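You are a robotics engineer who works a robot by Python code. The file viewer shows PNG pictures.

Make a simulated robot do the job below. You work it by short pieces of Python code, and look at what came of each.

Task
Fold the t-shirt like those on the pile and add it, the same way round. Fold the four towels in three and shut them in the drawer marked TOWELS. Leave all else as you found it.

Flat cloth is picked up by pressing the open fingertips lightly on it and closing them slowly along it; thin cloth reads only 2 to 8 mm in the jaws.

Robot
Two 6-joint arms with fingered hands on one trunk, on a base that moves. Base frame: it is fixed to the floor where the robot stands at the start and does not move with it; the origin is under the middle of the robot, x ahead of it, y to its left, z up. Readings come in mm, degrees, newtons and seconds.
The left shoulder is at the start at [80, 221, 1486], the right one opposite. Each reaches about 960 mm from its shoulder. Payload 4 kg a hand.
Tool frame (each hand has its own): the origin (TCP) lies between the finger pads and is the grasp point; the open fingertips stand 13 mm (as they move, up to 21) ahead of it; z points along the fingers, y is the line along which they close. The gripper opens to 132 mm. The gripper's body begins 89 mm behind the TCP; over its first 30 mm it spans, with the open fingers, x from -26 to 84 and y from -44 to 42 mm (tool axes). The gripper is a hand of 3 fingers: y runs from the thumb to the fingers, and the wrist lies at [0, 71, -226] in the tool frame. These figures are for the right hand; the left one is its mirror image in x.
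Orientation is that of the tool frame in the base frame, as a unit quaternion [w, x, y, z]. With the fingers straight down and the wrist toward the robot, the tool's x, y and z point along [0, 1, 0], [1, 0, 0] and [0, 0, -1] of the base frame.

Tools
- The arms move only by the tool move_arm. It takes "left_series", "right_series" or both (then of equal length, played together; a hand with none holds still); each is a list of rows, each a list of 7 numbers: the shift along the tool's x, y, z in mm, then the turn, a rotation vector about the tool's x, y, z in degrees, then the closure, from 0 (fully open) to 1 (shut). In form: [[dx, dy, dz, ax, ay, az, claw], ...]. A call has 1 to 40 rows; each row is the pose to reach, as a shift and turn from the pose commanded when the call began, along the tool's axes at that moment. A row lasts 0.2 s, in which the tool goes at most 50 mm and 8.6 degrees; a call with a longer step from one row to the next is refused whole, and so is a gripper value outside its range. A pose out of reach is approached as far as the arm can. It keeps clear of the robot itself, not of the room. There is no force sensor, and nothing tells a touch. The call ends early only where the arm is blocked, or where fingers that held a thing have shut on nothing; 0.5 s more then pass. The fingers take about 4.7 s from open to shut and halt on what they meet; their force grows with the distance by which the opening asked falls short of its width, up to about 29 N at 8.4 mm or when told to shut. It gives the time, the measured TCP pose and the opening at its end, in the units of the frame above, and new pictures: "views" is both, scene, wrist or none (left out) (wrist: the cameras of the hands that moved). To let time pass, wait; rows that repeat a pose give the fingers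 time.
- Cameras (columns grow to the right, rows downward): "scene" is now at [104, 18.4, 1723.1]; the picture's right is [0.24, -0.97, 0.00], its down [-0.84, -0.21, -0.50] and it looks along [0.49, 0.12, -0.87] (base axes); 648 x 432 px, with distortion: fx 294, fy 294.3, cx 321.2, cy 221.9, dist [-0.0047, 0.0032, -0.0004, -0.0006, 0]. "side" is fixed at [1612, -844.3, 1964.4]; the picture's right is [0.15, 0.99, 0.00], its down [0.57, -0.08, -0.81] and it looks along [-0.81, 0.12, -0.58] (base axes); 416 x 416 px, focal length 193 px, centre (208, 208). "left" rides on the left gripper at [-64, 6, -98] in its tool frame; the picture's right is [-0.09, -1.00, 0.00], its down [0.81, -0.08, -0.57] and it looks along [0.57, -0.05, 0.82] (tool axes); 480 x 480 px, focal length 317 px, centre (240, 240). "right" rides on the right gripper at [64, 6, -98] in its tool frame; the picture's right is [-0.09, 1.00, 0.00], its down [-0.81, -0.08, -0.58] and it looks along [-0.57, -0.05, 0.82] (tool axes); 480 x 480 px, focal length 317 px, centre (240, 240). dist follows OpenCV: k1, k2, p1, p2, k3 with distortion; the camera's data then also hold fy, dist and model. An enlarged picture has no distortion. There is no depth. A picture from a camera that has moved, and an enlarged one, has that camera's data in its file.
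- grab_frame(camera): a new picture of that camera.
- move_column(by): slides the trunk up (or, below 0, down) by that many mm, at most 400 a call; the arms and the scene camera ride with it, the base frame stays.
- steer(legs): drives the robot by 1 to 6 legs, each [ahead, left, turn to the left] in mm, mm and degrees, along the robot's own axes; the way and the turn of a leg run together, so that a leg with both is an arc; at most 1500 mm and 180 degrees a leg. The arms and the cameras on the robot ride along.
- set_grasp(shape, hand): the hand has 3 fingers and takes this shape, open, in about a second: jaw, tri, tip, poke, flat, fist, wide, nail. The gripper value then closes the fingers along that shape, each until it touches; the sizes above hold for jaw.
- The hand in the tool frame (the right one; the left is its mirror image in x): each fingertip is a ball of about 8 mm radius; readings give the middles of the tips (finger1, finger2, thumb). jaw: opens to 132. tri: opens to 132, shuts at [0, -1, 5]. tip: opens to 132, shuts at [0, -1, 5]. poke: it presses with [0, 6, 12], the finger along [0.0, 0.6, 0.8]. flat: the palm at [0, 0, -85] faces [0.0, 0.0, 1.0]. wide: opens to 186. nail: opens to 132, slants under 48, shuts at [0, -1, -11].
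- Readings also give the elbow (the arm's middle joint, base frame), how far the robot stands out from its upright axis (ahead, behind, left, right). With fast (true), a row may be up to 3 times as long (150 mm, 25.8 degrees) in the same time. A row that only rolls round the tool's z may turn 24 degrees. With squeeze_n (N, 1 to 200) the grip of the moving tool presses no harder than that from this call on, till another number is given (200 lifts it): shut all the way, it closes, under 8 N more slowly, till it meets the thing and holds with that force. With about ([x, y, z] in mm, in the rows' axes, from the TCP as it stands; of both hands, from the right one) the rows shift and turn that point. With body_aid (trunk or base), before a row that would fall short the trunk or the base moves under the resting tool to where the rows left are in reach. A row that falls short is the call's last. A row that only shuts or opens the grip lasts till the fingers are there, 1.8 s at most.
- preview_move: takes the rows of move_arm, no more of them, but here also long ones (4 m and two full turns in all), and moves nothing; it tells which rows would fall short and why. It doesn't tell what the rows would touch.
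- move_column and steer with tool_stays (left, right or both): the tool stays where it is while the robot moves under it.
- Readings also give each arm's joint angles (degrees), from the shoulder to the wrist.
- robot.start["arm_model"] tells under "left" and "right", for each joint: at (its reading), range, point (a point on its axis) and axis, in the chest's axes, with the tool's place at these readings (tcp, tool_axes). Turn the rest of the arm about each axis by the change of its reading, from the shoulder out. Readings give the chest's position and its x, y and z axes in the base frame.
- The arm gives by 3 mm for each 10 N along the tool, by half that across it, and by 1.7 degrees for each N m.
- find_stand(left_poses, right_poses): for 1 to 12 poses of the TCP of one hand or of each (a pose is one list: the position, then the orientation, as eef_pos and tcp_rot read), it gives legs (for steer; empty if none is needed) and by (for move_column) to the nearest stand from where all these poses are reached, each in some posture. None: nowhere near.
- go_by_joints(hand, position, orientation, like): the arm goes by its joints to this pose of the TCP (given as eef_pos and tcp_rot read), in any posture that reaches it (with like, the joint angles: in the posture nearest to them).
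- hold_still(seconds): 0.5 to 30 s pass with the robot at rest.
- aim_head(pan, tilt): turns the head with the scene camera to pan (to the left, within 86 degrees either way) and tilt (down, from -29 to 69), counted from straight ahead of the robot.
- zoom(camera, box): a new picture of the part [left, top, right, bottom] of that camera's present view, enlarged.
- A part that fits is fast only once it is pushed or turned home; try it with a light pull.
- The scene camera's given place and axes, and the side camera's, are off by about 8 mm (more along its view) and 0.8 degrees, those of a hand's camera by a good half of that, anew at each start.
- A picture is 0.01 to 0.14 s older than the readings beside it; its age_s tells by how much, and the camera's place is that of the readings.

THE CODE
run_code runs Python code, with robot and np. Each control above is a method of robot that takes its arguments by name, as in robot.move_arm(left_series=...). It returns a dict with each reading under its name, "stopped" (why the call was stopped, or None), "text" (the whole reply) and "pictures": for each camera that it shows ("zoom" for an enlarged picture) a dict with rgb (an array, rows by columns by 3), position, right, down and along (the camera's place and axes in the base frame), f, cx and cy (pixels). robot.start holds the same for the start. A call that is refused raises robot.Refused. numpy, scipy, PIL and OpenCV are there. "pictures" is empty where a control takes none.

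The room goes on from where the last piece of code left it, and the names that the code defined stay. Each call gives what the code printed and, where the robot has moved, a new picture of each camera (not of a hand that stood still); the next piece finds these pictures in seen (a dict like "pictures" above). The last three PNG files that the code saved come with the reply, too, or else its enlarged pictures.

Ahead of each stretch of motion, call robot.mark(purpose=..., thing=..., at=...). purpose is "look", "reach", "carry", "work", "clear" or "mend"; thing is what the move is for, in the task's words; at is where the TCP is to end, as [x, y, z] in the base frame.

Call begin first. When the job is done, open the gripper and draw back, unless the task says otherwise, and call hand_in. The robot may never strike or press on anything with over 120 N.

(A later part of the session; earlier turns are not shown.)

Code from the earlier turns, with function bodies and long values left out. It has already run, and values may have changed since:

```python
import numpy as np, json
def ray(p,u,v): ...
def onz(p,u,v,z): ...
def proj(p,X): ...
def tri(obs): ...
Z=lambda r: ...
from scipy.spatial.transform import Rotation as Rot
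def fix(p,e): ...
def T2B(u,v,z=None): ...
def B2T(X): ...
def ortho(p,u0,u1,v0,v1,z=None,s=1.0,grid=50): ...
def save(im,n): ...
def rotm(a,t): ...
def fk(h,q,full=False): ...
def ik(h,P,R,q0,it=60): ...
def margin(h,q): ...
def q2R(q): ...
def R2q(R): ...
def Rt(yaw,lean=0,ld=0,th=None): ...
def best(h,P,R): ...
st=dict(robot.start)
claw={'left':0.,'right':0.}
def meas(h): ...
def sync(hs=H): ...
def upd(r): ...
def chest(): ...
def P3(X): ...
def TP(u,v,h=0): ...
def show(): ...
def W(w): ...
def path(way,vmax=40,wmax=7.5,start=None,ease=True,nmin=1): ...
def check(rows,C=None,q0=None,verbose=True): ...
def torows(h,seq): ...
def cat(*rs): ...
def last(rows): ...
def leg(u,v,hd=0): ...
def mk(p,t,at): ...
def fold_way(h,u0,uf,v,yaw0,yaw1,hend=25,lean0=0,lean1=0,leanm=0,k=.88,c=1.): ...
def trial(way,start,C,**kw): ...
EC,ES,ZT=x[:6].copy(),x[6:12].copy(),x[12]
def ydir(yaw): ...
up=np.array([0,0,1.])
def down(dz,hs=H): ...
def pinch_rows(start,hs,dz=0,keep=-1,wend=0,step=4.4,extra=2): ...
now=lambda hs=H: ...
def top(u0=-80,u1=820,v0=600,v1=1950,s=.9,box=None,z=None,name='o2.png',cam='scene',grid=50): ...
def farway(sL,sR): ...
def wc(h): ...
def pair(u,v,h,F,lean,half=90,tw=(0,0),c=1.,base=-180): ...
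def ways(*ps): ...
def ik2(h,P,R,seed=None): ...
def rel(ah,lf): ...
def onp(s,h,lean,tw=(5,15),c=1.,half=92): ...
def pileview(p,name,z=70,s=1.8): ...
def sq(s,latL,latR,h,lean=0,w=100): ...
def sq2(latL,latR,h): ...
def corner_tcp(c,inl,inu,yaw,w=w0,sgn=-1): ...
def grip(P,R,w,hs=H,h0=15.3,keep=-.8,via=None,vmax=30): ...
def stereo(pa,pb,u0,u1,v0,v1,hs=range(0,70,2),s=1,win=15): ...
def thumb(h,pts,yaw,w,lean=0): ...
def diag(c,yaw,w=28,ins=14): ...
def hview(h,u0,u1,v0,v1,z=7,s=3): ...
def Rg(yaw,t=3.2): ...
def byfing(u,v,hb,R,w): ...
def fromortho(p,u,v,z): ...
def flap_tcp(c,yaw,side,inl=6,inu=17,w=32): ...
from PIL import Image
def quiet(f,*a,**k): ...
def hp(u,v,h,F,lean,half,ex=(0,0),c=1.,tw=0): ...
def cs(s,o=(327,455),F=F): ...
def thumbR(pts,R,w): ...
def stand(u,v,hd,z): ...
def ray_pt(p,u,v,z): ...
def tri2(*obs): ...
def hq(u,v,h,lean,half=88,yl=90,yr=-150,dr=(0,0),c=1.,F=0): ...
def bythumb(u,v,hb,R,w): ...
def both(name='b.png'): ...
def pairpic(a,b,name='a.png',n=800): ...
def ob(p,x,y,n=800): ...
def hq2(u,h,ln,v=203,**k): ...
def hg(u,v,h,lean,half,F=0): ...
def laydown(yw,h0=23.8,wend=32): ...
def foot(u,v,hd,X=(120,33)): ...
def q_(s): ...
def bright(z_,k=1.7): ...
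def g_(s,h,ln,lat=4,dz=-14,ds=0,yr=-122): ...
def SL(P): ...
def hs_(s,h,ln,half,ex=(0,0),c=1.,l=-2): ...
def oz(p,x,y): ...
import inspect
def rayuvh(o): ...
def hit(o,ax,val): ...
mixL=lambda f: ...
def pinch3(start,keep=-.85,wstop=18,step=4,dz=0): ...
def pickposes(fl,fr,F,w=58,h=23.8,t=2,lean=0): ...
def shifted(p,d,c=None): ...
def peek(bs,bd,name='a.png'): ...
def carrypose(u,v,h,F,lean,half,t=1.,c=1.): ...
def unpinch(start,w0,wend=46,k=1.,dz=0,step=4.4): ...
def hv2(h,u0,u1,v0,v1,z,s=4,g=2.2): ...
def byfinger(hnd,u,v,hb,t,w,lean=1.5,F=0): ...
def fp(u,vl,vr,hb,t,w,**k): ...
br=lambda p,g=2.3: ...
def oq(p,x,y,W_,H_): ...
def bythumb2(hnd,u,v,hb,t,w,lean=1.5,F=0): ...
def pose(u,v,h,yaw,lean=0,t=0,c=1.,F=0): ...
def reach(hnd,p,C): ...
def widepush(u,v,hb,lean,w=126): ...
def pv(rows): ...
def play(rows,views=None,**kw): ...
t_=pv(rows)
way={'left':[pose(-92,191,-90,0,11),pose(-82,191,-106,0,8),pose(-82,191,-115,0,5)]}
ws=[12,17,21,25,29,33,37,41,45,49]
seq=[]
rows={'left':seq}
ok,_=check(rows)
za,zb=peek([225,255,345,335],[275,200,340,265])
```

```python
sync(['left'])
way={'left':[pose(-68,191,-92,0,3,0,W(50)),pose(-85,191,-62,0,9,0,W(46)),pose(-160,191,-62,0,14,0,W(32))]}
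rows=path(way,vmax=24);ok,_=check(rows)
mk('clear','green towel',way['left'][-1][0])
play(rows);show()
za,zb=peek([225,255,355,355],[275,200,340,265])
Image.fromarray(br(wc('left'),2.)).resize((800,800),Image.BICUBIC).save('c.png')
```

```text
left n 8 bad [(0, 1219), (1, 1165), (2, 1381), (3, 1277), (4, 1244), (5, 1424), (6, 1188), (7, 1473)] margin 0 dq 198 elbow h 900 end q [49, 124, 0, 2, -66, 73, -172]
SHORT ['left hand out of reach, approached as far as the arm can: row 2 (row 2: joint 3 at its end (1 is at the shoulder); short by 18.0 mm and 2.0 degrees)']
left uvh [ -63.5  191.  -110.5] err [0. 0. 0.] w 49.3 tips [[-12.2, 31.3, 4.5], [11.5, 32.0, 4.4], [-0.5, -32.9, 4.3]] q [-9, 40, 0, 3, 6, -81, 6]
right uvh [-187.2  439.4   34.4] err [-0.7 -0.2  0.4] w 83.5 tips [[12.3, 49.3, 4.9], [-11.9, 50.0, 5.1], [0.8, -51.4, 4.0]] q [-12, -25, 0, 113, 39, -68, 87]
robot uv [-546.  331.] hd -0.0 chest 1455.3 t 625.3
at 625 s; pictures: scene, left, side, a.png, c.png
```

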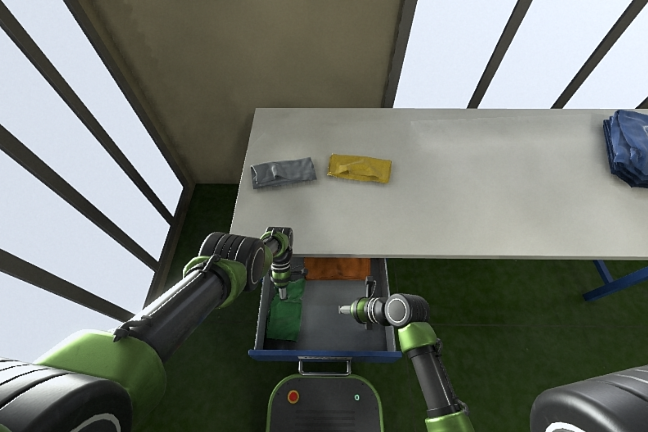

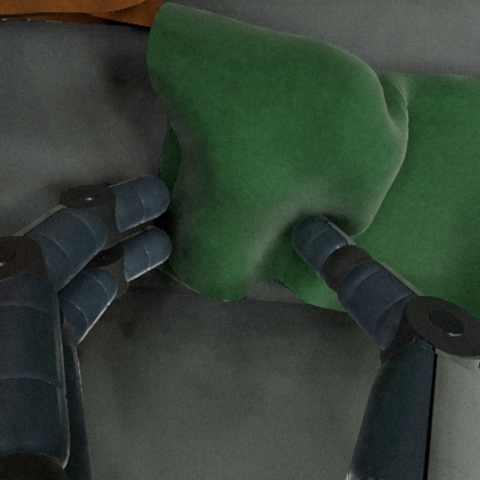

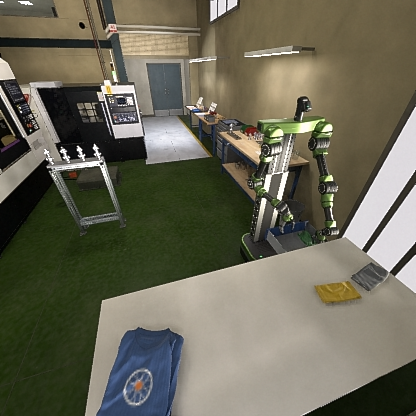

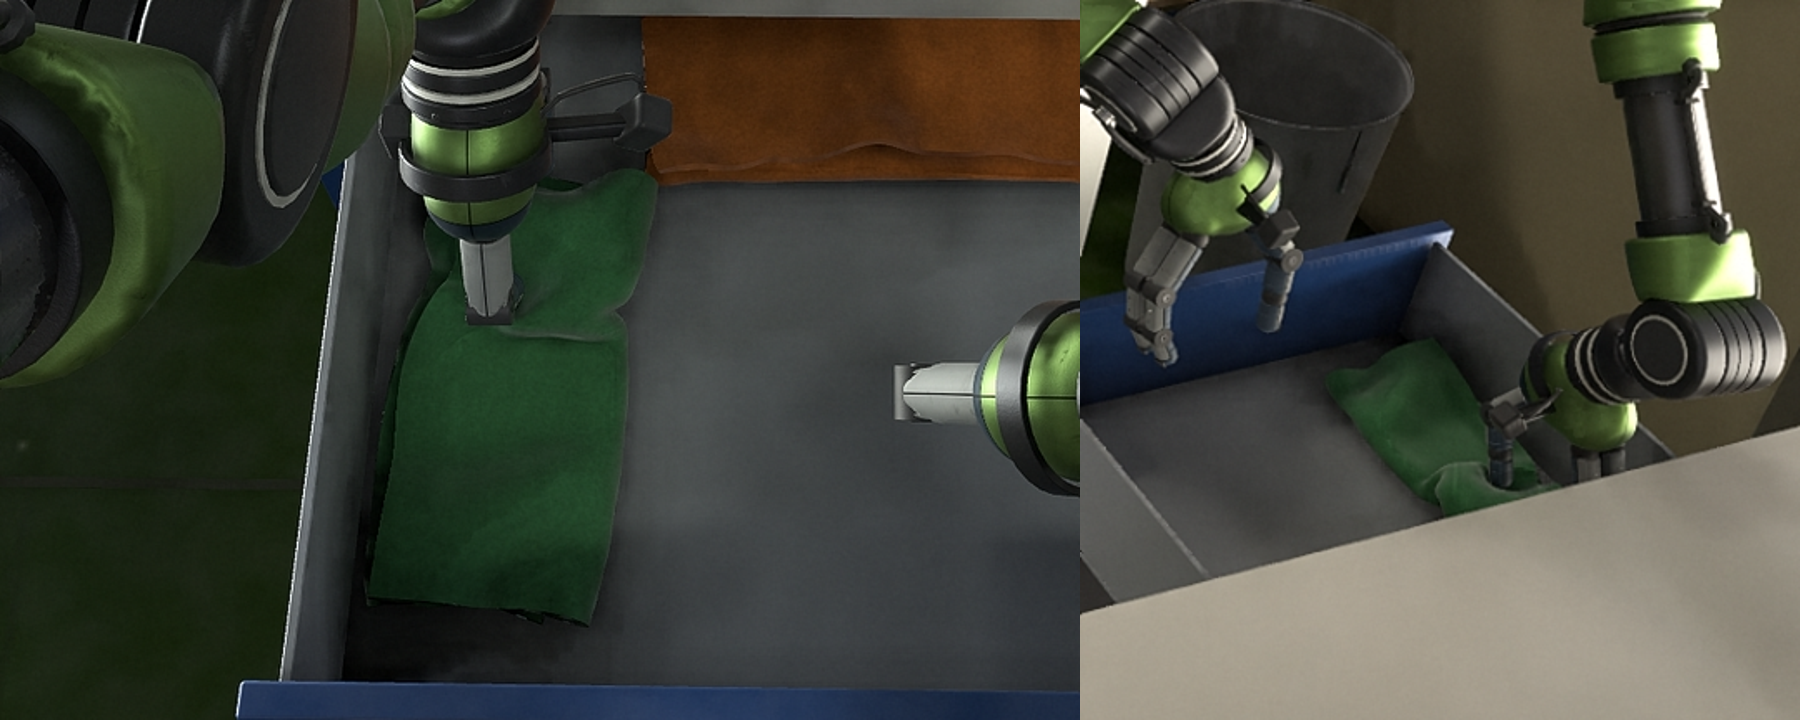

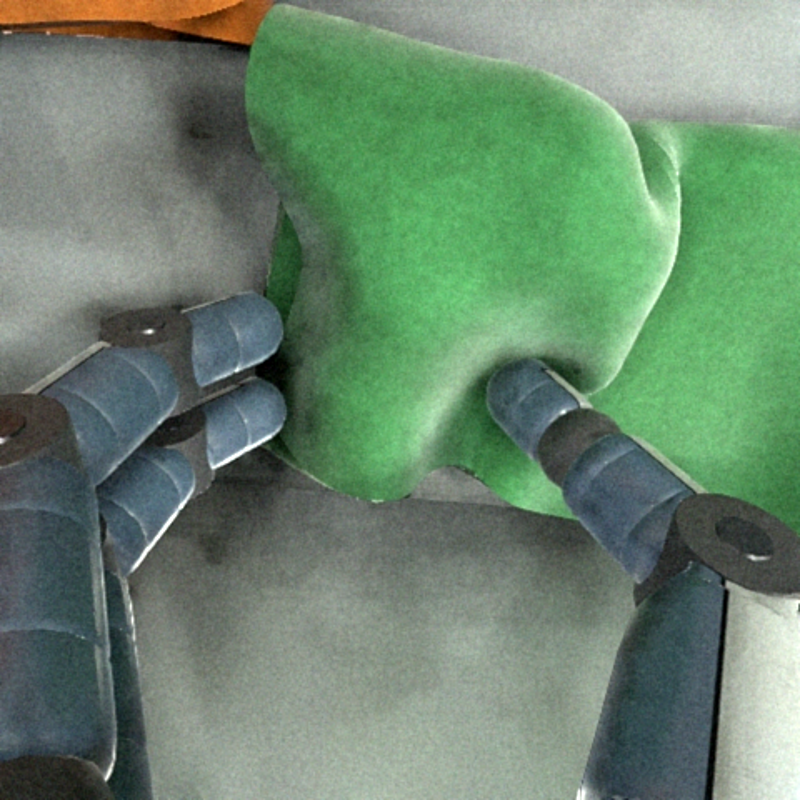

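```python
sync(['left']);claw['left']=W(50)
P,R,c=now()['left']
tests={'up small':[up*2,up*5,up*10,up*20,up*35],'up back':[up*2-ydir(0)*1,up*5-ydir(0)*2.5,up*10-ydir(0)*4,up*20-ydir(0)*6,up*35-ydir(0)*8],'up big':[up*15,up*35],'upback big':[up*12-ydir(0)*6,up*35-ydir(0)*10]}
for k,ds in tests.items(): print(k,pv({'left':[(P+d,R,c) for d in ds]})[:330].split('\n')[0])
```

```text
up small left hand would fall short: row 2, 3, 4, 5 (row 2: joint 3 at its end (1 is at the shoulder); short by 3.0 mm and 0.0 degrees; another posture of the arm reaches the last pose; with body_aid the robot looks for a place from which the rows are in reach)
up back left hand would fall short: row 2, 3, 4, 5 (row 2: joint 3 at its end (1 is at the shoulder); short by 5.0 mm and 0.0 degrees; another posture of the arm reaches the last pose; with body_aid the robot looks for a place from which the rows are in reach)
up big left hand would fall short: row 1, 2 (row 1: joint 3 at its end (1 is at the shoulder); short by 14.0 mm and 0.0 degrees; another posture of the arm reaches the last pose; with body_aid the robot looks for a place from which the rows are in reach)
upback big left hand would fall short: row 1, 2 (row 1: joint 3 at its end (1 is at the shoulder); short by 13.0 mm and 0.0 degrees; another posture of the arm reaches the last pose; with body_aid the robot looks for a place from which the rows are in reach)
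at 625 s; pictures: scene, side
```

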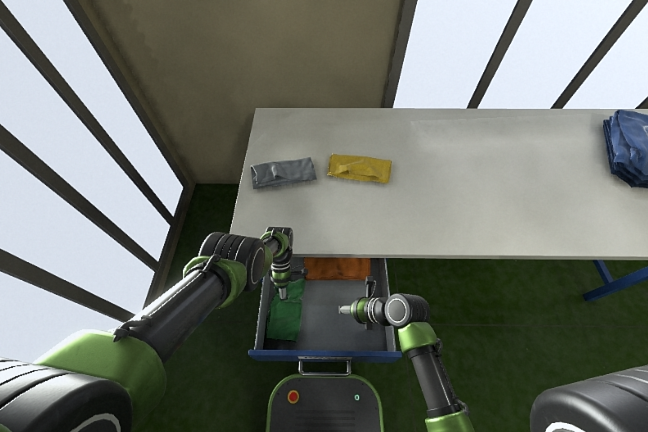

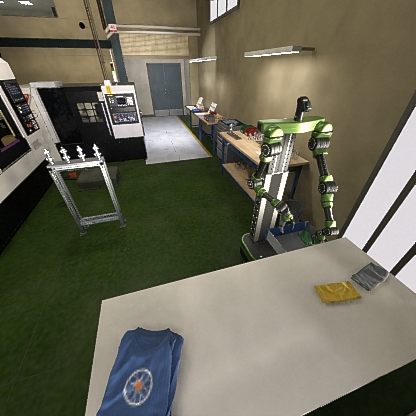

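```python
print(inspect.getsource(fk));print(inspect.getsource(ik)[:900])
c_,Rc_=chest();q0=np.array(st['left_joint angles'],float);print(q0)
for e in (0,3,8,13,18,25,35):
    q=q0.copy();q[3]=e;pt=fk('left',q,True)[3];print(e,np.linalg.norm(pt[4]-pt[1]).round(1),end='; ')
print()
def jpath(tg,seed):
    q1,e=ik('left',Rc_.T@(tg[0]-c_),Rc_.T@tg[1],np.array(seed,float));print('q1',q1.round(1),round(e,2))
    for f in np.linspace(0,1,11):
        o=fk('left',q0+(q1-q0)*f);P=Rc_@o[0]+c_;R=Rc_@o[1]
        print(round(f,1),'tcp',P3(P).round(1),'thumb',P3(P+R@[0,-34,4]).round(0),'finger',P3(P+R@[0,33,5]).round(0),'knuckle',P3(P+R@[0,70,-50]).round(0))
    return q1
q1=jpath(pose(-120,191,-45,0,14),[-12,0,0,78,5,-102,12])
```

```text
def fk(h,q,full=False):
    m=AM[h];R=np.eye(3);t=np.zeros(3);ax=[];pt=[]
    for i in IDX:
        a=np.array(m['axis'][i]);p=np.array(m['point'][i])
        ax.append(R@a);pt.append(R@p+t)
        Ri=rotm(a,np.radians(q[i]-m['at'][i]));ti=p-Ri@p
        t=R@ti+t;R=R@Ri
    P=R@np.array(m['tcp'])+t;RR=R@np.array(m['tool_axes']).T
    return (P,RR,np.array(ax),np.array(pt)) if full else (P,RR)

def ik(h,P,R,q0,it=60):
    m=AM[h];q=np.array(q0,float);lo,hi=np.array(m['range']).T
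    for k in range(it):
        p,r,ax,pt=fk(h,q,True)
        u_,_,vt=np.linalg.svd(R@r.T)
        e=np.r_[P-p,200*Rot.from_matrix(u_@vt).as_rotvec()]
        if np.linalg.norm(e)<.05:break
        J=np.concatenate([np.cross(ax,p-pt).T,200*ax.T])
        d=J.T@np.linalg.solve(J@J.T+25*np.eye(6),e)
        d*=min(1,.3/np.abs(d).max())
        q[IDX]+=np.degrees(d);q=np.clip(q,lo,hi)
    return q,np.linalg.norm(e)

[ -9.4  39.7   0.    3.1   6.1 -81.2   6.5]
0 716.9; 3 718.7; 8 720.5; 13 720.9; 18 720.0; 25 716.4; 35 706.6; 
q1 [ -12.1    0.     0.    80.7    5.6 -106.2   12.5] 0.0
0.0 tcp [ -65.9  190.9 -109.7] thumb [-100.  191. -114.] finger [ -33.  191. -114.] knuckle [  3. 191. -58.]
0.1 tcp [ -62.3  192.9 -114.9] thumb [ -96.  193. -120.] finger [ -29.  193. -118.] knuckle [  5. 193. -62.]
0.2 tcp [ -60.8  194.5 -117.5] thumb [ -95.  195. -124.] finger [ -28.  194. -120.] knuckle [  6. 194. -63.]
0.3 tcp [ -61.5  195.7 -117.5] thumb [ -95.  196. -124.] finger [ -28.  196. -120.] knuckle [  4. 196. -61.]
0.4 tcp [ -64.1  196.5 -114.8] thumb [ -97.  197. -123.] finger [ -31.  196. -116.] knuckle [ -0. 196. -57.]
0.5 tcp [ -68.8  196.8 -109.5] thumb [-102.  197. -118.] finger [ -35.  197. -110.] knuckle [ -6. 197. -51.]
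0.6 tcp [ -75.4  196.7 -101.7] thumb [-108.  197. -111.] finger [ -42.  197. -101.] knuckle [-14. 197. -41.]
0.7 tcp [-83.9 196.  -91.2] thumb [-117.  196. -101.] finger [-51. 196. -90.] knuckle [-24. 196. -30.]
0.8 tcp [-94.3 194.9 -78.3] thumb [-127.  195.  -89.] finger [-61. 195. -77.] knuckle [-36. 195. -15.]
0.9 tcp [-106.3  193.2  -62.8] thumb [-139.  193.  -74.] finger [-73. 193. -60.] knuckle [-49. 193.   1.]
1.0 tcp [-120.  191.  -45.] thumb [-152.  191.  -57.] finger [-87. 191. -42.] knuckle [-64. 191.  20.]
at 625 s; pictures: none, as the robot has not moved
```

```python
best=[]
for u_ in (-72,-78,-85,-95):
  for h_ in (-100,-92,-84,-76):
    for ln in (0,3,6):
        tg=pose(u_,191,h_,0,ln)
        q1,e=ik('left',Rc_.T@(tg[0]-c_),Rc_.T@tg[1],np.array([-11,15,0,50,6,-98,9.]))
        T=[];K=[]
        for f in np.linspace(0,1,21):
            o=fk('left',q0+(q1-q0)*f);P=Rc_@o[0]+c_;R=Rc_@o[1];T.append(P3(P+R@[0,-34,4]));K.append(P3(P+R@[0,60,-45]))
        T=np.array(T);K=np.array(K)
        gap=np.min(np.hypot(np.maximum(0,-K[:,0]),np.maximum(0,-28-K[:,2])))
        best.append((u_,h_,ln,round(q1[3]),round(q1[5]),round(T[:,2].min(),1),round(gap)))
for b in best:print(b)
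```

```text
(-72, -100, 0, 30, -97, np.float64(-114.8), 30)
(-72, -100, 3, 39, -98, np.float64(-117.3), 28)
(-72, -100, 6, 45, -97, np.float64(-120.4), 27)
(-72, -92, 0, 35, -100, np.float64(-114.5), 22)
(-72, -92, 3, 43, -100, np.float64(-116.2), 22)
(-72, -92, 6, 48, -100, np.float64(-118.8), 21)
(-72, -84, 0, 40, -103, np.float64(-114.4), 16)
(-72, -84, 3, 46, -103, np.float64(-115.5), 17)
(-72, -84, 6, 51, -102, np.float64(-117.6), 17)
(-72, -76, 0, 43, -105, np.float64(-114.4), 12)
(-72, -76, 3, 49, -105, np.float64(-115.0), 13)
(-72, -76, 6, 54, -103, np.float64(-116.6), 13)
(-78, -100, 0, 34, -98, np.float64(-115.4), 32)
(-78, -100, 3, 41, -99, np.float64(-118.2), 31)
(-78, -100, 6, 47, -98, np.float64(-121.4), 31)
(-78, -92, 0, 38, -101, np.float64(-114.9), 26)
(-78, -92, 3, 45, -101, np.float64(-116.9), 26)
(-78, -92, 6, 50, -100, np.float64(-119.6), 26)
(-78, -84, 0, 42, -104, np.float64(-114.6), 21)
(-78, -84, 3, 48, -103, np.float64(-116.0), 21)
(-78, -84, 6, 53, -102, np.float64(-118.3), 22)
(-78, -76, 0, 46, -106, np.float64(-114.4), 17)
(-78, -76, 3, 51, -105, np.float64(-115.4), 17)
(-78, -76, 6, 56, -104, np.float64(-117.2), 17)
(-85, -100, 0, 37, -100, np.float64(-116.4), 36)
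(-85, -100, 3, 44, -100, np.float64(-119.2), 36)
(-85, -100, 6, 49, -99, np.float64(-122.4), 36)
(-85, -92, 0, 41, -102, np.float64(-115.5), 31)
(-85, -92, 3, 47, -102, np.float64(-117.8), 31)
(-85, -92, 6, 52, -101, np.float64(-120.6), 31)
(-85, -84, 0, 45, -105, np.float64(-115.0), 26)
(-85, -84, 3, 50, -104, np.float64(-116.8), 26)
(-85, -84, 6, 55, -103, np.float64(-119.2), 26)
(-85, -76, 0, 48, -107, np.float64(-114.7), 22)
(-85, -76, 3, 53, -106, np.float64(-116.0), 22)
(-85, -76, 6, 57, -105, np.float64(-118.0), 22)
(-95, -100, 0, 42, -101, np.float64(-117.8), 36)
(-95, -100, 3, 47, -101, np.float64(-120.8), 36)
(-95, -100, 6, 52, -100, np.float64(-124.1), 36)
(-95, -92, 0, 45, -104, np.float64(-116.6), 36)
(-95, -92, 3, 51, -103, np.float64(-119.2), 36)
(-95, -92, 6, 55, -102, np.float64(-122.1), 36)
(-95, -84, 0, 48, -106, np.float64(-115.8), 33)
(-95, -84, 3, 53, -105, np.float64(-117.9), 33)
(-95, -84, 6, 58, -104, np.float64(-120.5), 33)
(-95, -76, 0, 51, -108, np.float64(-115.3), 28)
(-95, -76, 3, 56, -107, np.float64(-117.0), 28)
(-95, -76, 6, 60, -105, np.float64(-119.2), 29)
at 625 s; pictures: none, as the robot has not moved
```

```python
tg=pose(-86,191,-78,0,2)
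q1,e=ik('left',Rc_.T@(tg[0]-c_),Rc_.T@tg[1],np.array([-11,15,0,50,6,-98,9.]))
qq=Rot.from_matrix(tg[1]).as_quat();quat=[float(qq[3]),*map(float,qq[:3])]
mk('clear','green towel',tg[0])
upd(robot.go_by_joints(hand='left',position=[float(a) for a in tg[0]],orientation=quat,like=[float(a) for a in q1]));sync(['left']);show()
za,zb=peek([225,255,355,355],[275,200,340,265])
Image.fromarray(br(wc('left'),2.)).resize((800,800),Image.BICUBIC).save('c.png')
```

```text
left uvh [-85.6 191.4 -78.4] err [0. 0. 0.] w 49.7 tips [[-12.2, 31.3, 4.5], [11.5, 32.0, 4.4], [-0.7, -33.6, 3.9]] q [-10, 17, 0, 52, 7, -106, 10]
right uvh [-187.1  439.4   34.2] err [-0.6 -0.2  0.2] w 83.5 tips [[12.3, 49.3, 4.9], [-11.9, 50.0, 5.1], [0.8, -51.4, 4.0]] q [-12, -25, 0, 113, 39, -68, 87]
robot uv [-546.  331.] hd -0.0 chest 1455.1 t 627.3
at 627 s; pictures: scene, left, side, a.png, c.png
```

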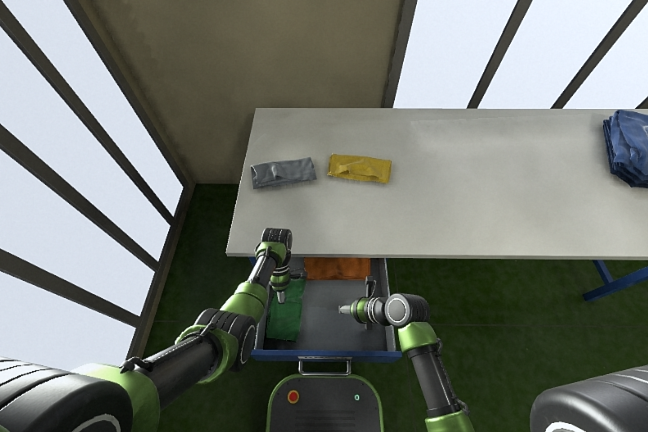

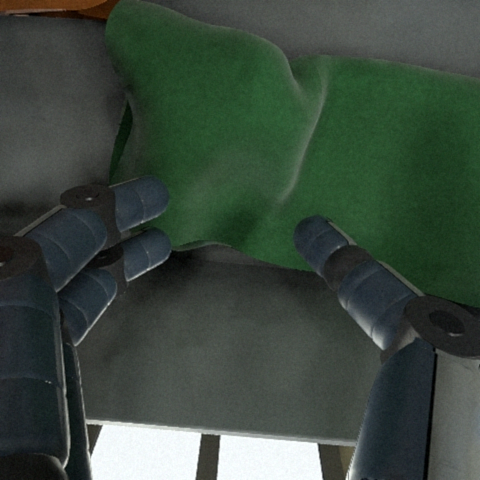

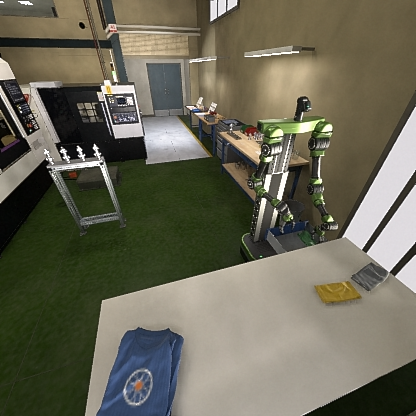

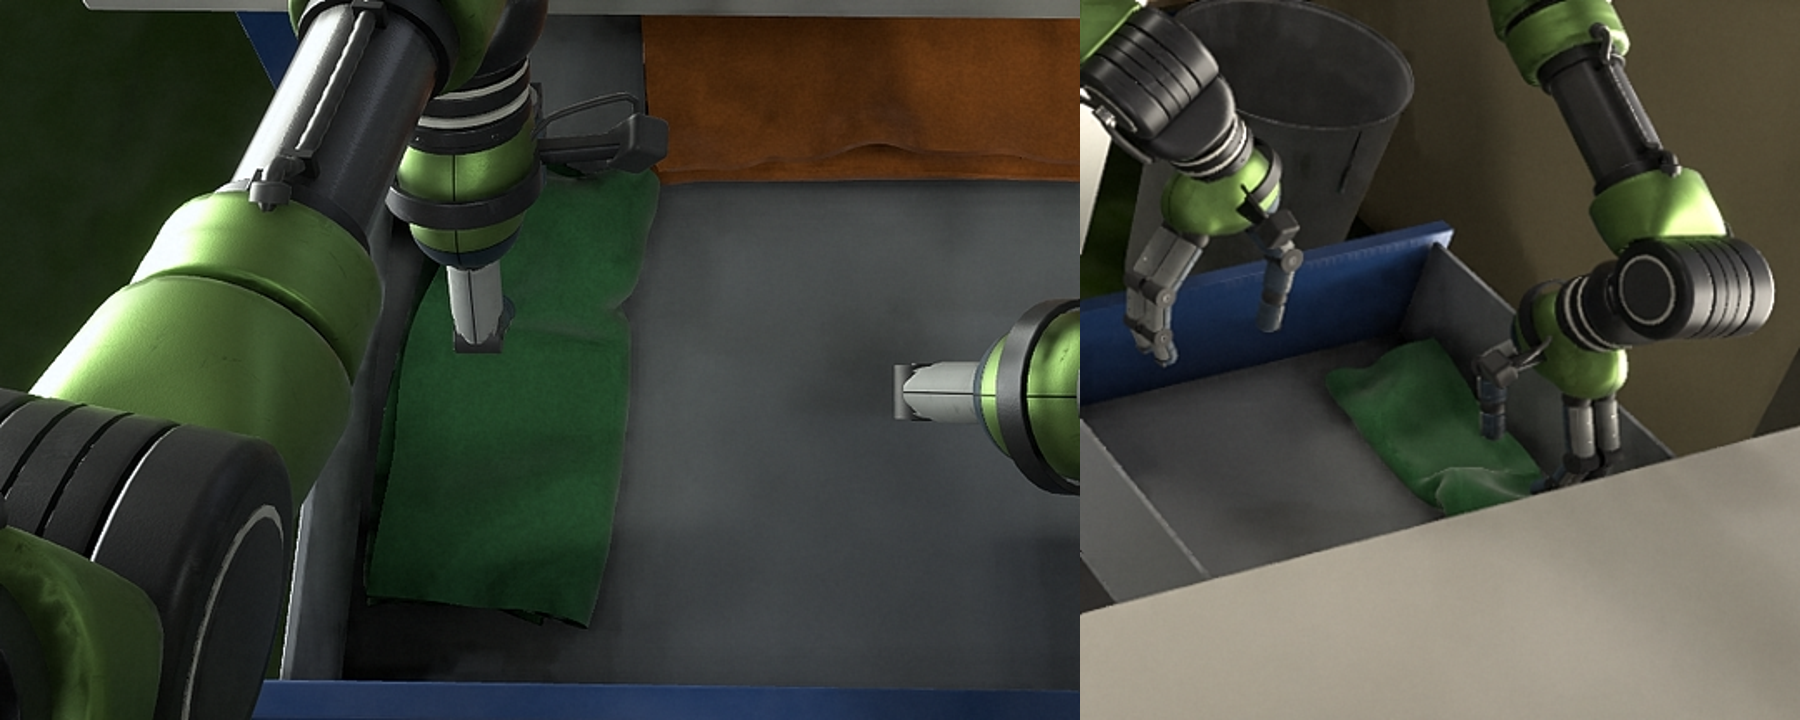

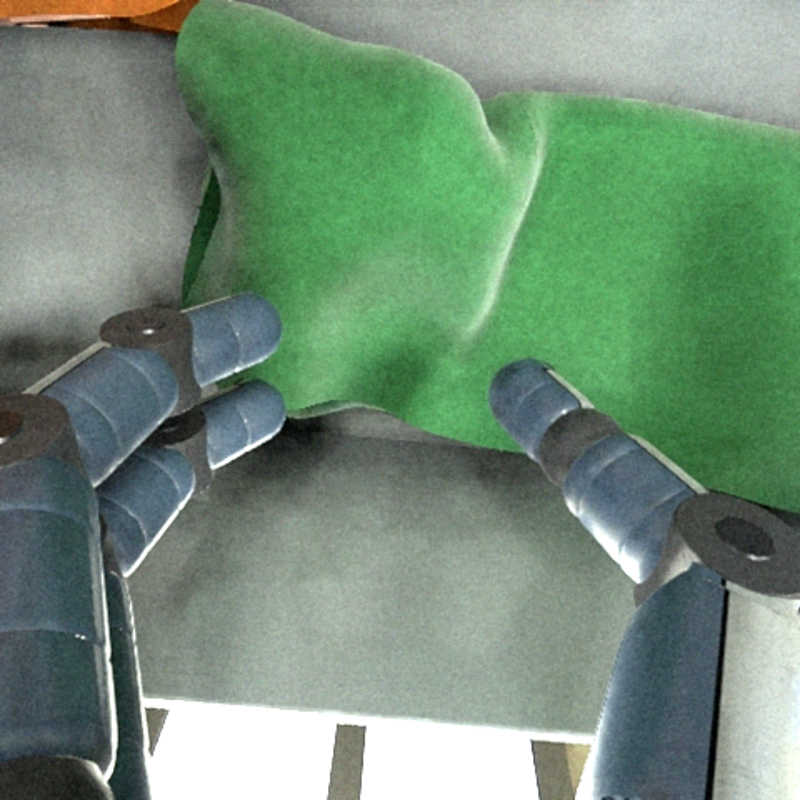

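```python
a=np.clip(ortho(wc('left'),-290,10,110,290,z=ZT-122,s=3.2,grid=20)*2.2,0,255).astype(np.uint8)
b=np.clip(ortho(za,-290,10,110,290,z=ZT-122,s=3.2,grid=20)*2.2,0,255).astype(np.uint8)
c=np.clip(ortho(zb,-290,10,110,290,z=ZT-122,s=3.2,grid=20)*2.2,0,255).astype(np.uint8)
save(np.hstack([a,b,c]),'a.png')
```

```text
at 627 s; pictures: a.png
```

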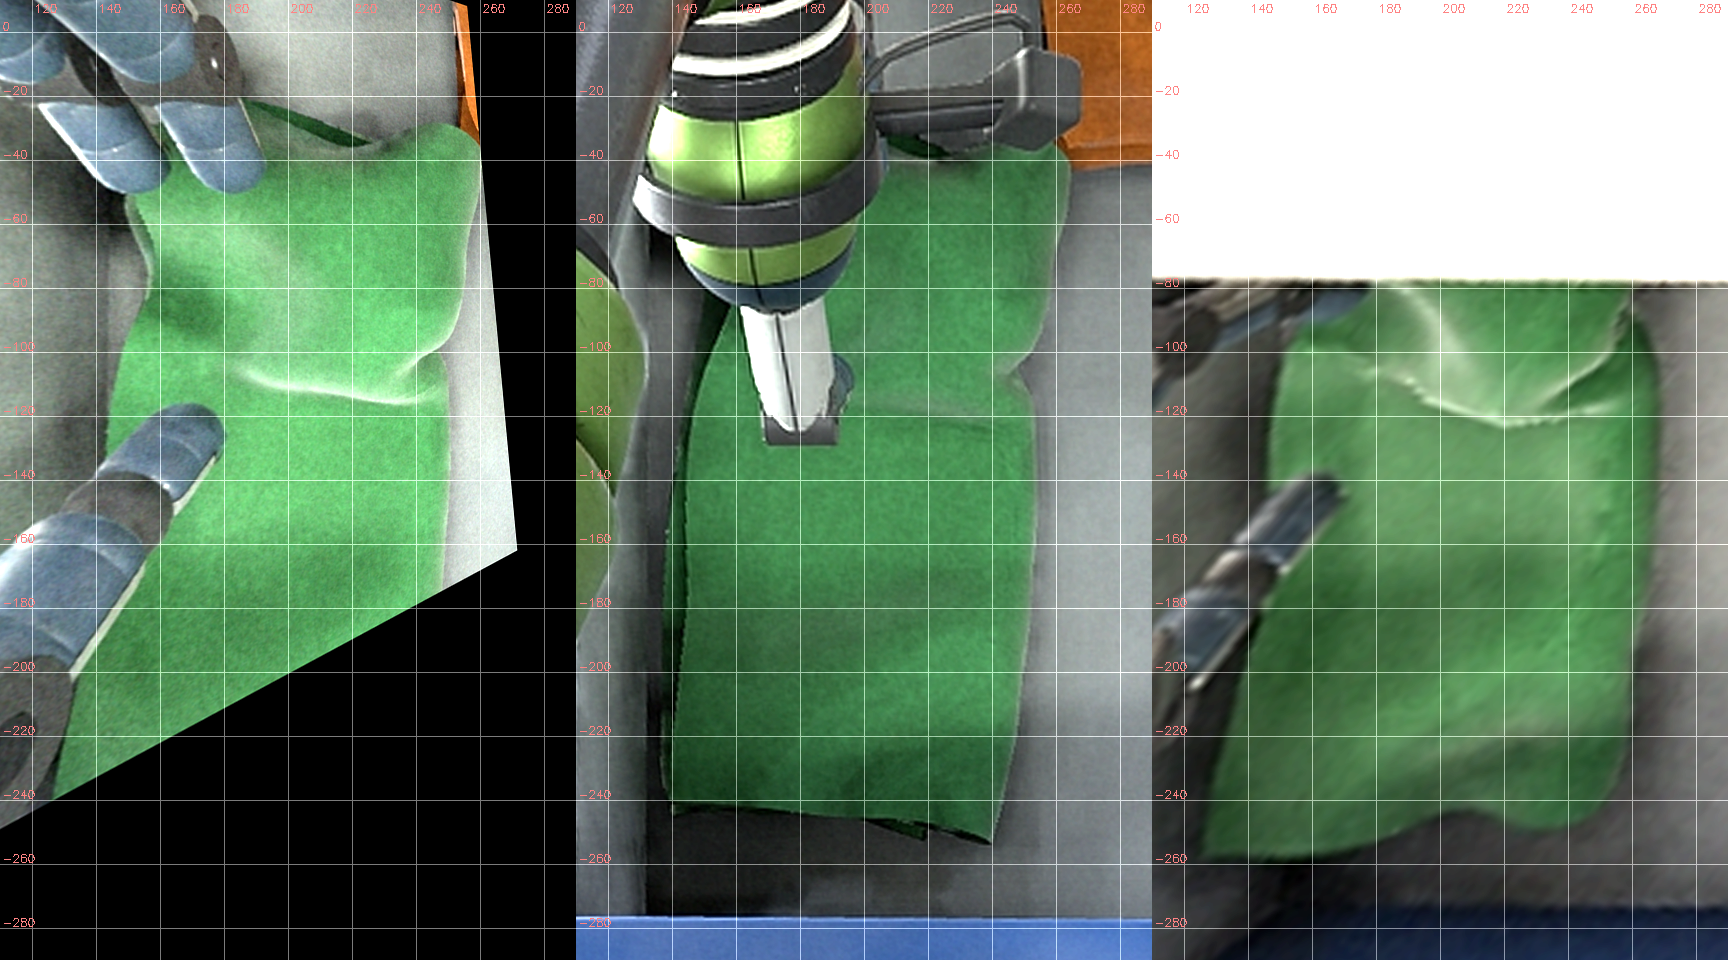

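```python
def span(uf,ut,v,h,yaw=0,lean=.6): 
    w=uf-ut-17;return pose((uf+ut)/2,v,h,yaw,lean,0,W(w))
way1={'left':[span(-48,-127,208,-96,lean=1),span(-48,-128,212,-119.5)]}
way2={'left':[span(-49,-143,208,-119.5),span(-50,-159,205,-119.5)]}
for cz in (1455,1435,1425):
    C=stand(-546,331,0,cz);c,Rc=C
    print(cz,[ik('left',Rc.T@(p[0]-c),Rc.T@p[1],np.array([-11,15,0,50,6,-98,9.]))[0][[3,5]].round(0).tolist() for p in way1['left']+way2['left']+[pose(-110,205,-80,0,6)]])
```

```text
1455 [[40.0, -100.0], [21.0, -90.0], [29.0, -93.0], [34.0, -95.0], [61.0, -105.0]]
1435 [[49.0, -106.0], [38.0, -99.0], [41.0, -101.0], [45.0, -102.0], [67.0, -109.0]]
1425 [[53.0, -108.0], [42.0, -102.0], [46.0, -104.0], [49.0, -105.0], [69.0, -111.0]]
at 627 s; pictures: none, as the robot has not moved
```

```python
mk('mend','green towel',way2['left'][-1][0])
upd(robot.move_column(by=-22,tool_stays='left'));sync();claw['left']=W(50)
r1=path(way1,vmax=14);r2=path(way2,start=last(r1),vmax=4,ease=False,nmin=7)
rows=cat(r1,r2);ok,_=check(rows)
if ok:
    play(rows);show()
    za,zb=peek([222,255,352,355],[275,200,340,265])
    a=np.clip(ortho(wc('left'),-300,10,110,290,z=ZT-125,s=3,grid=20)*2.2,0,255).astype(np.uint8)
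    b=np.clip(ortho(za,-300,10,110,290,z=ZT-125,s=3,grid=20)*2.2,0,255).astype(np.uint8)
    c=np.clip(ortho(zb,-300,10,110,290,z=ZT-125,s=3,grid=20)*2.2,0,255).astype(np.uint8)
    save(np.hstack([a,b,c]),'a.png')
```

```text
left n 13 bad [] margin 5 dq 5 elbow h 285 end q [-12, 18, 0, 46, 8, -103, 11]
left uvh [-103.2  205.6 -117.4] err [ 1.4 -0.4  2.1] w 63.0 tips [[-12.8, 42.0, 5.7], [11.8, 41.9, 5.5], [0.2, -38.0, 3.9]] q [-12, 17, 0, 49, 8, -103, 11]
right uvh [-187.5  439.7   12.1] err [-0.1  0.  -0.5] w 83.5 tips [[12.3, 49.3, 4.9], [-11.9, 50.0, 5.1], [0.8, -51.4, 4.0]] q [-12, -25, 0, 113, 39, -68, 87]
robot uv [-546.  331.] hd -0.0 chest 1433.1 t 631.6
at 632 s; pictures: scene, right, left, side, a.png
```

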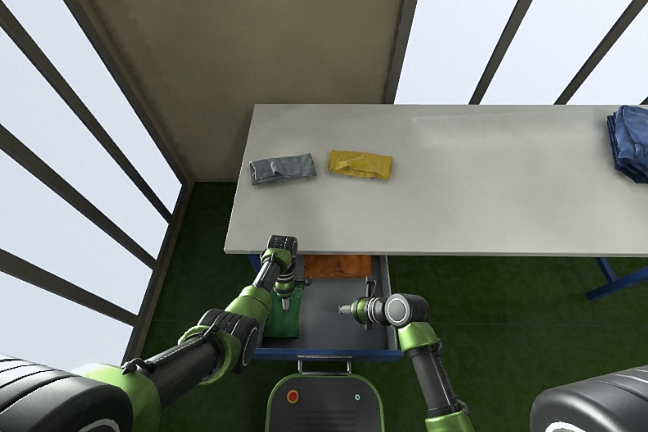

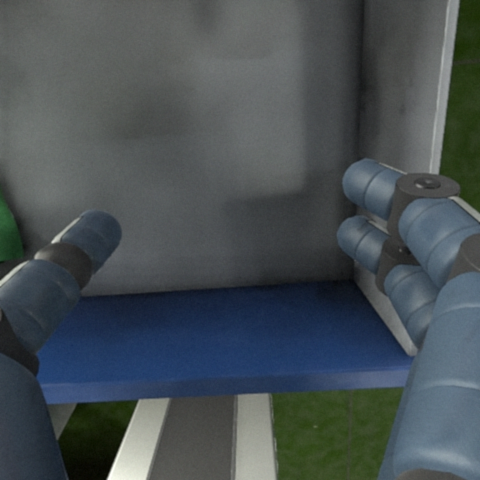

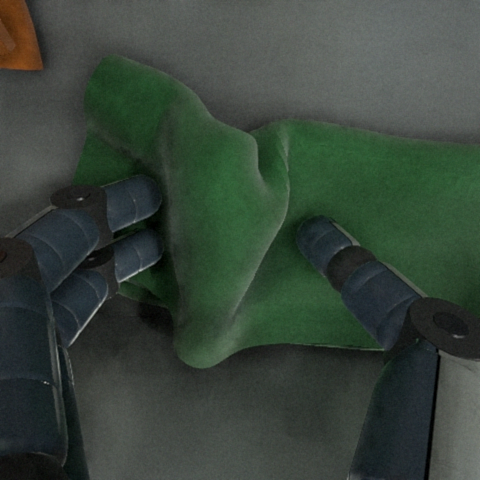

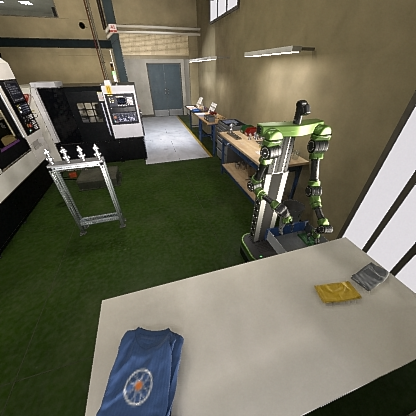

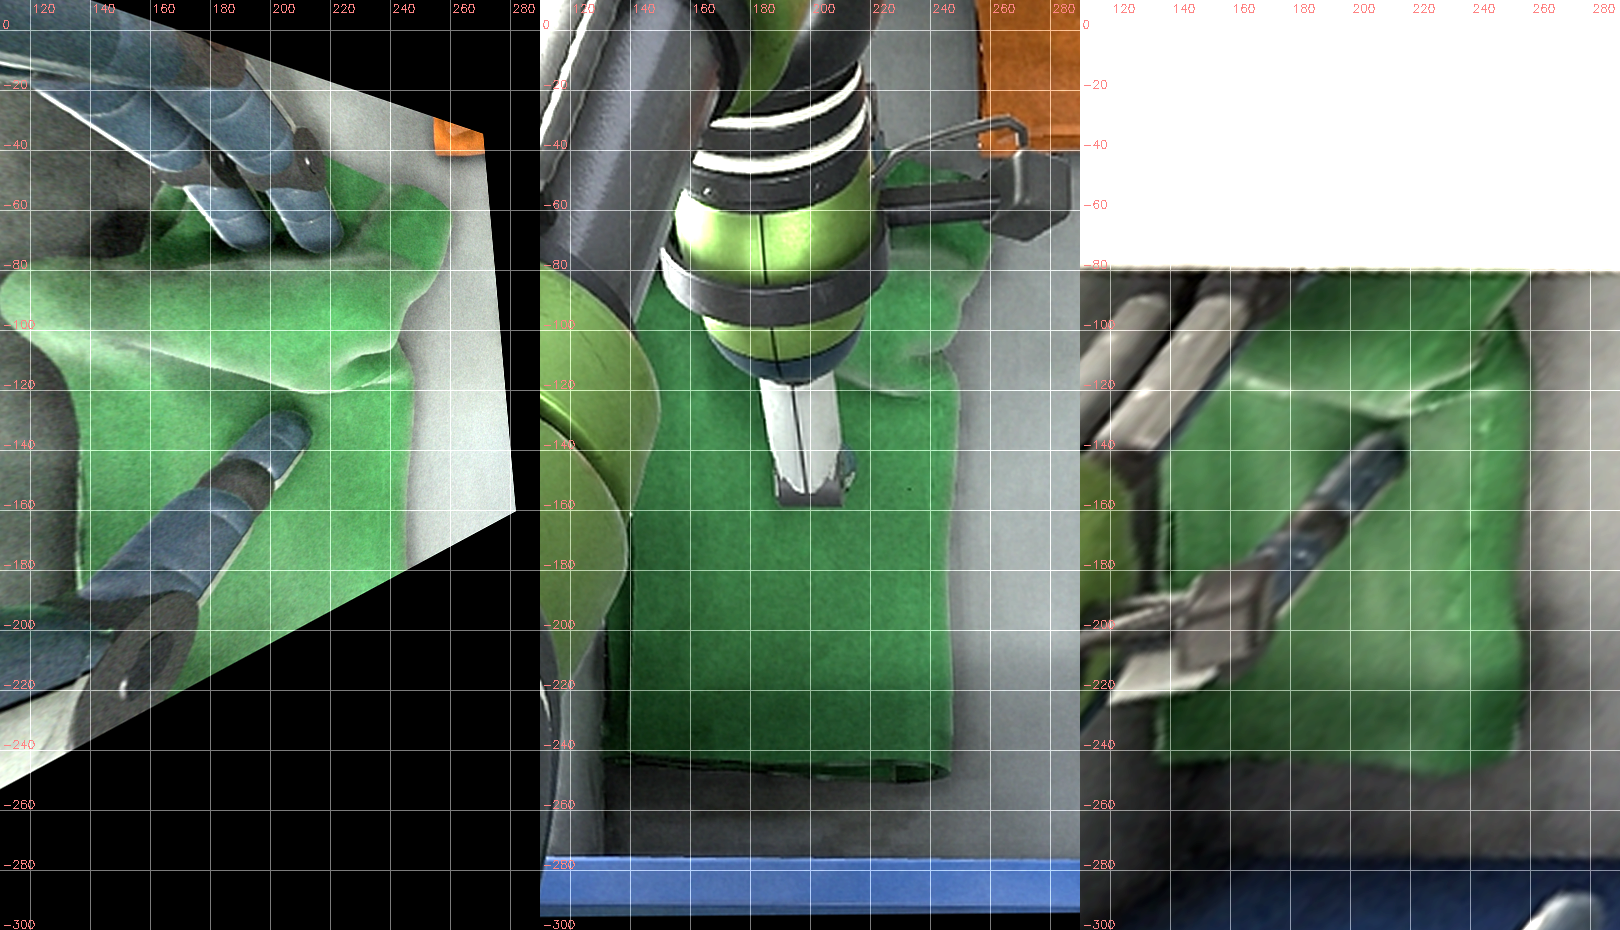

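```python
seq=[pose(-103,206,-118.2,0,1.2,0,W(92)),pose(-102,206,-117.2,0,1.6,0,W(96)),pose(-101,206,-117.0,0,1.6,0,W(100)),pose(-100,206,-117.0,0,1.6,0,W(104)),pose(-99,206,-117.0,0,1.6,0,W(108))]
rows={'left':seq};ok,_=check(rows)
def look3():
    za=fix(Z(robot.zoom(camera='scene',box=[222,255,352,355])),EC);zb=fix(Z(robot.zoom(camera='side',box=[275,200,340,265])),ES)
    save(np.hstack([np.clip(ortho(p,-300,10,110,290,z=ZT-125,s=3,grid=20)*2.2,0,255).astype(np.uint8) for p in (wc('left'),za,zb)]),'a.png')
if ok:
    play(rows);show();look3()
```

```text
left n 5 bad [] margin 12 dq 1 elbow h 289 end q [-12, 18, 0, 47, 8, -102, 11]
left uvh [-100.   206.2 -117.4] err [-1.  -0.3 -0.4] w 116.6 tips [[-12.5, 71.5, 2.7], [13.0, 74.0, 3.3], [-0.2, -73.1, 1.8]] q [-12, 17, 0, 49, 8, -103, 12]
right uvh [-187.3  439.7   12.1] err [ 0.1  0.  -0.5] w 83.5 tips [[12.3, 49.3, 4.9], [-11.9, 50.0, 5.1], [0.8, -51.4, 4.0]] q [-12, -25, 0, 113, 39, -68, 87]
robot uv [-546.  331.] hd -0.0 chest 1433.0 t 633.8
at 634 s; pictures: scene, left, side, a.png
```

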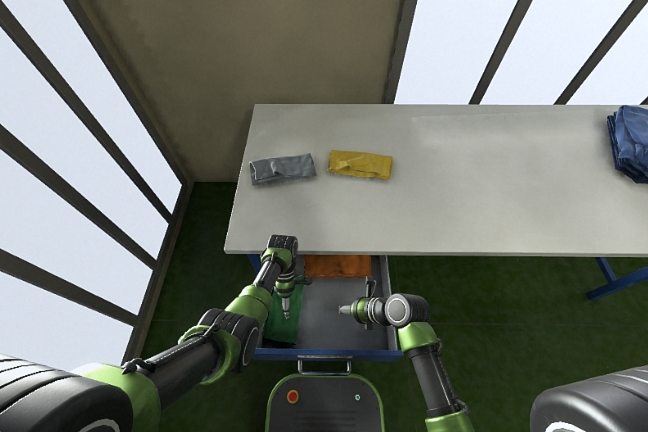

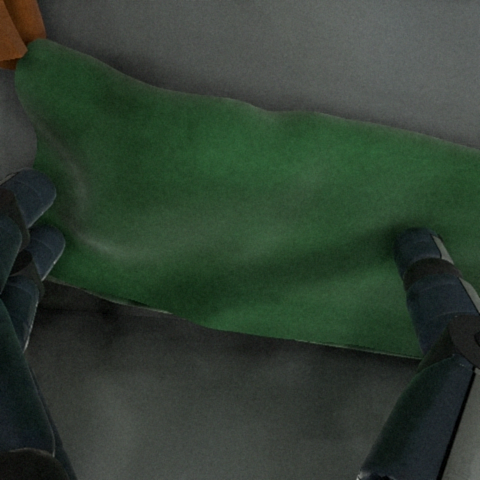

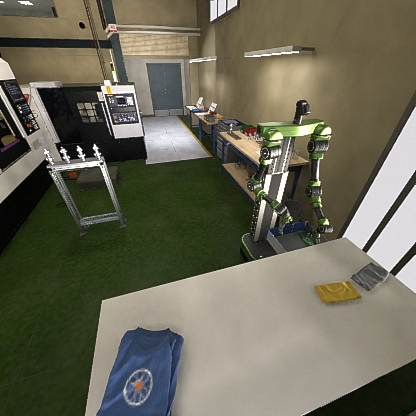

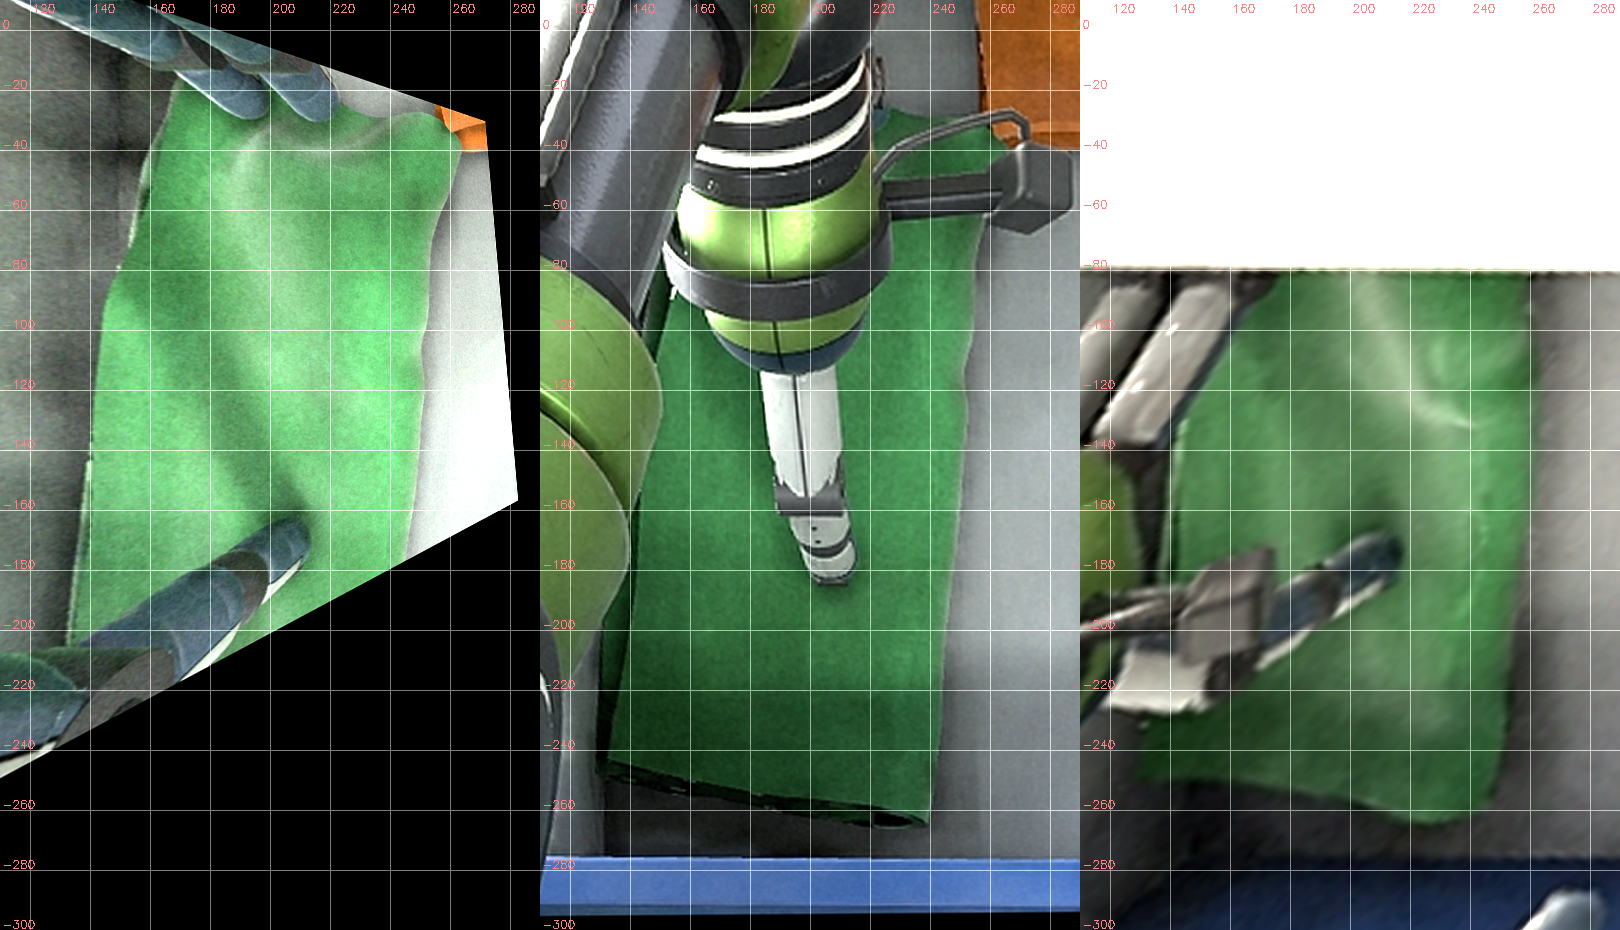

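```python
sync(['left']);claw['left']=W(112)
r1=path({'left':[pose(-102,203,-119,1.5,.8,0,W(112)),pose(-110,194,-119,8,.8,0,W(112))]},vmax=5,wmax=2.5,ease=False)
r2=path({'left':[pose(-116,194,-92,9,3,0,W(108)),pose(-135,196,-45,25,12,0,W(90))]},start=last(r1),vmax=26)
rows=cat(r1,r2);ok,_=check(rows)
if ok:
    mk('work','green towel',r1['left'][-1][0]);play(r1)
    mk('clear','green towel',r2['left'][-1][0]);play(r2);show();look3()
```

```text
left n 11 bad [] margin 6 dq 8 elbow h 259 end q [-9, -3, 0, 88, 20, -106, 34]
left uvh [-134.8  195.8  -45.2] err [ 0.1  0.2 -0.2] w 92.5 tips [[-11.5, 53.0, 5.5], [12.6, 52.9, 6.0], [-0.5, -54.3, 4.7]] q [-9, -4, 0, 88, 20, -106, 34]
right uvh [-187.3  439.5   12.1] err [ 0.   0.2 -0.5] w 83.5 tips [[12.3, 49.3, 4.9], [-11.9, 50.0, 5.1], [0.8, -51.4, 4.0]] q [-12, -24, 0, 112, 39, -68, 87]
robot uv [-546.  331.] hd -0.0 chest 1433.0 t 637.4
at 637 s; pictures: scene, left, side, a.png
```

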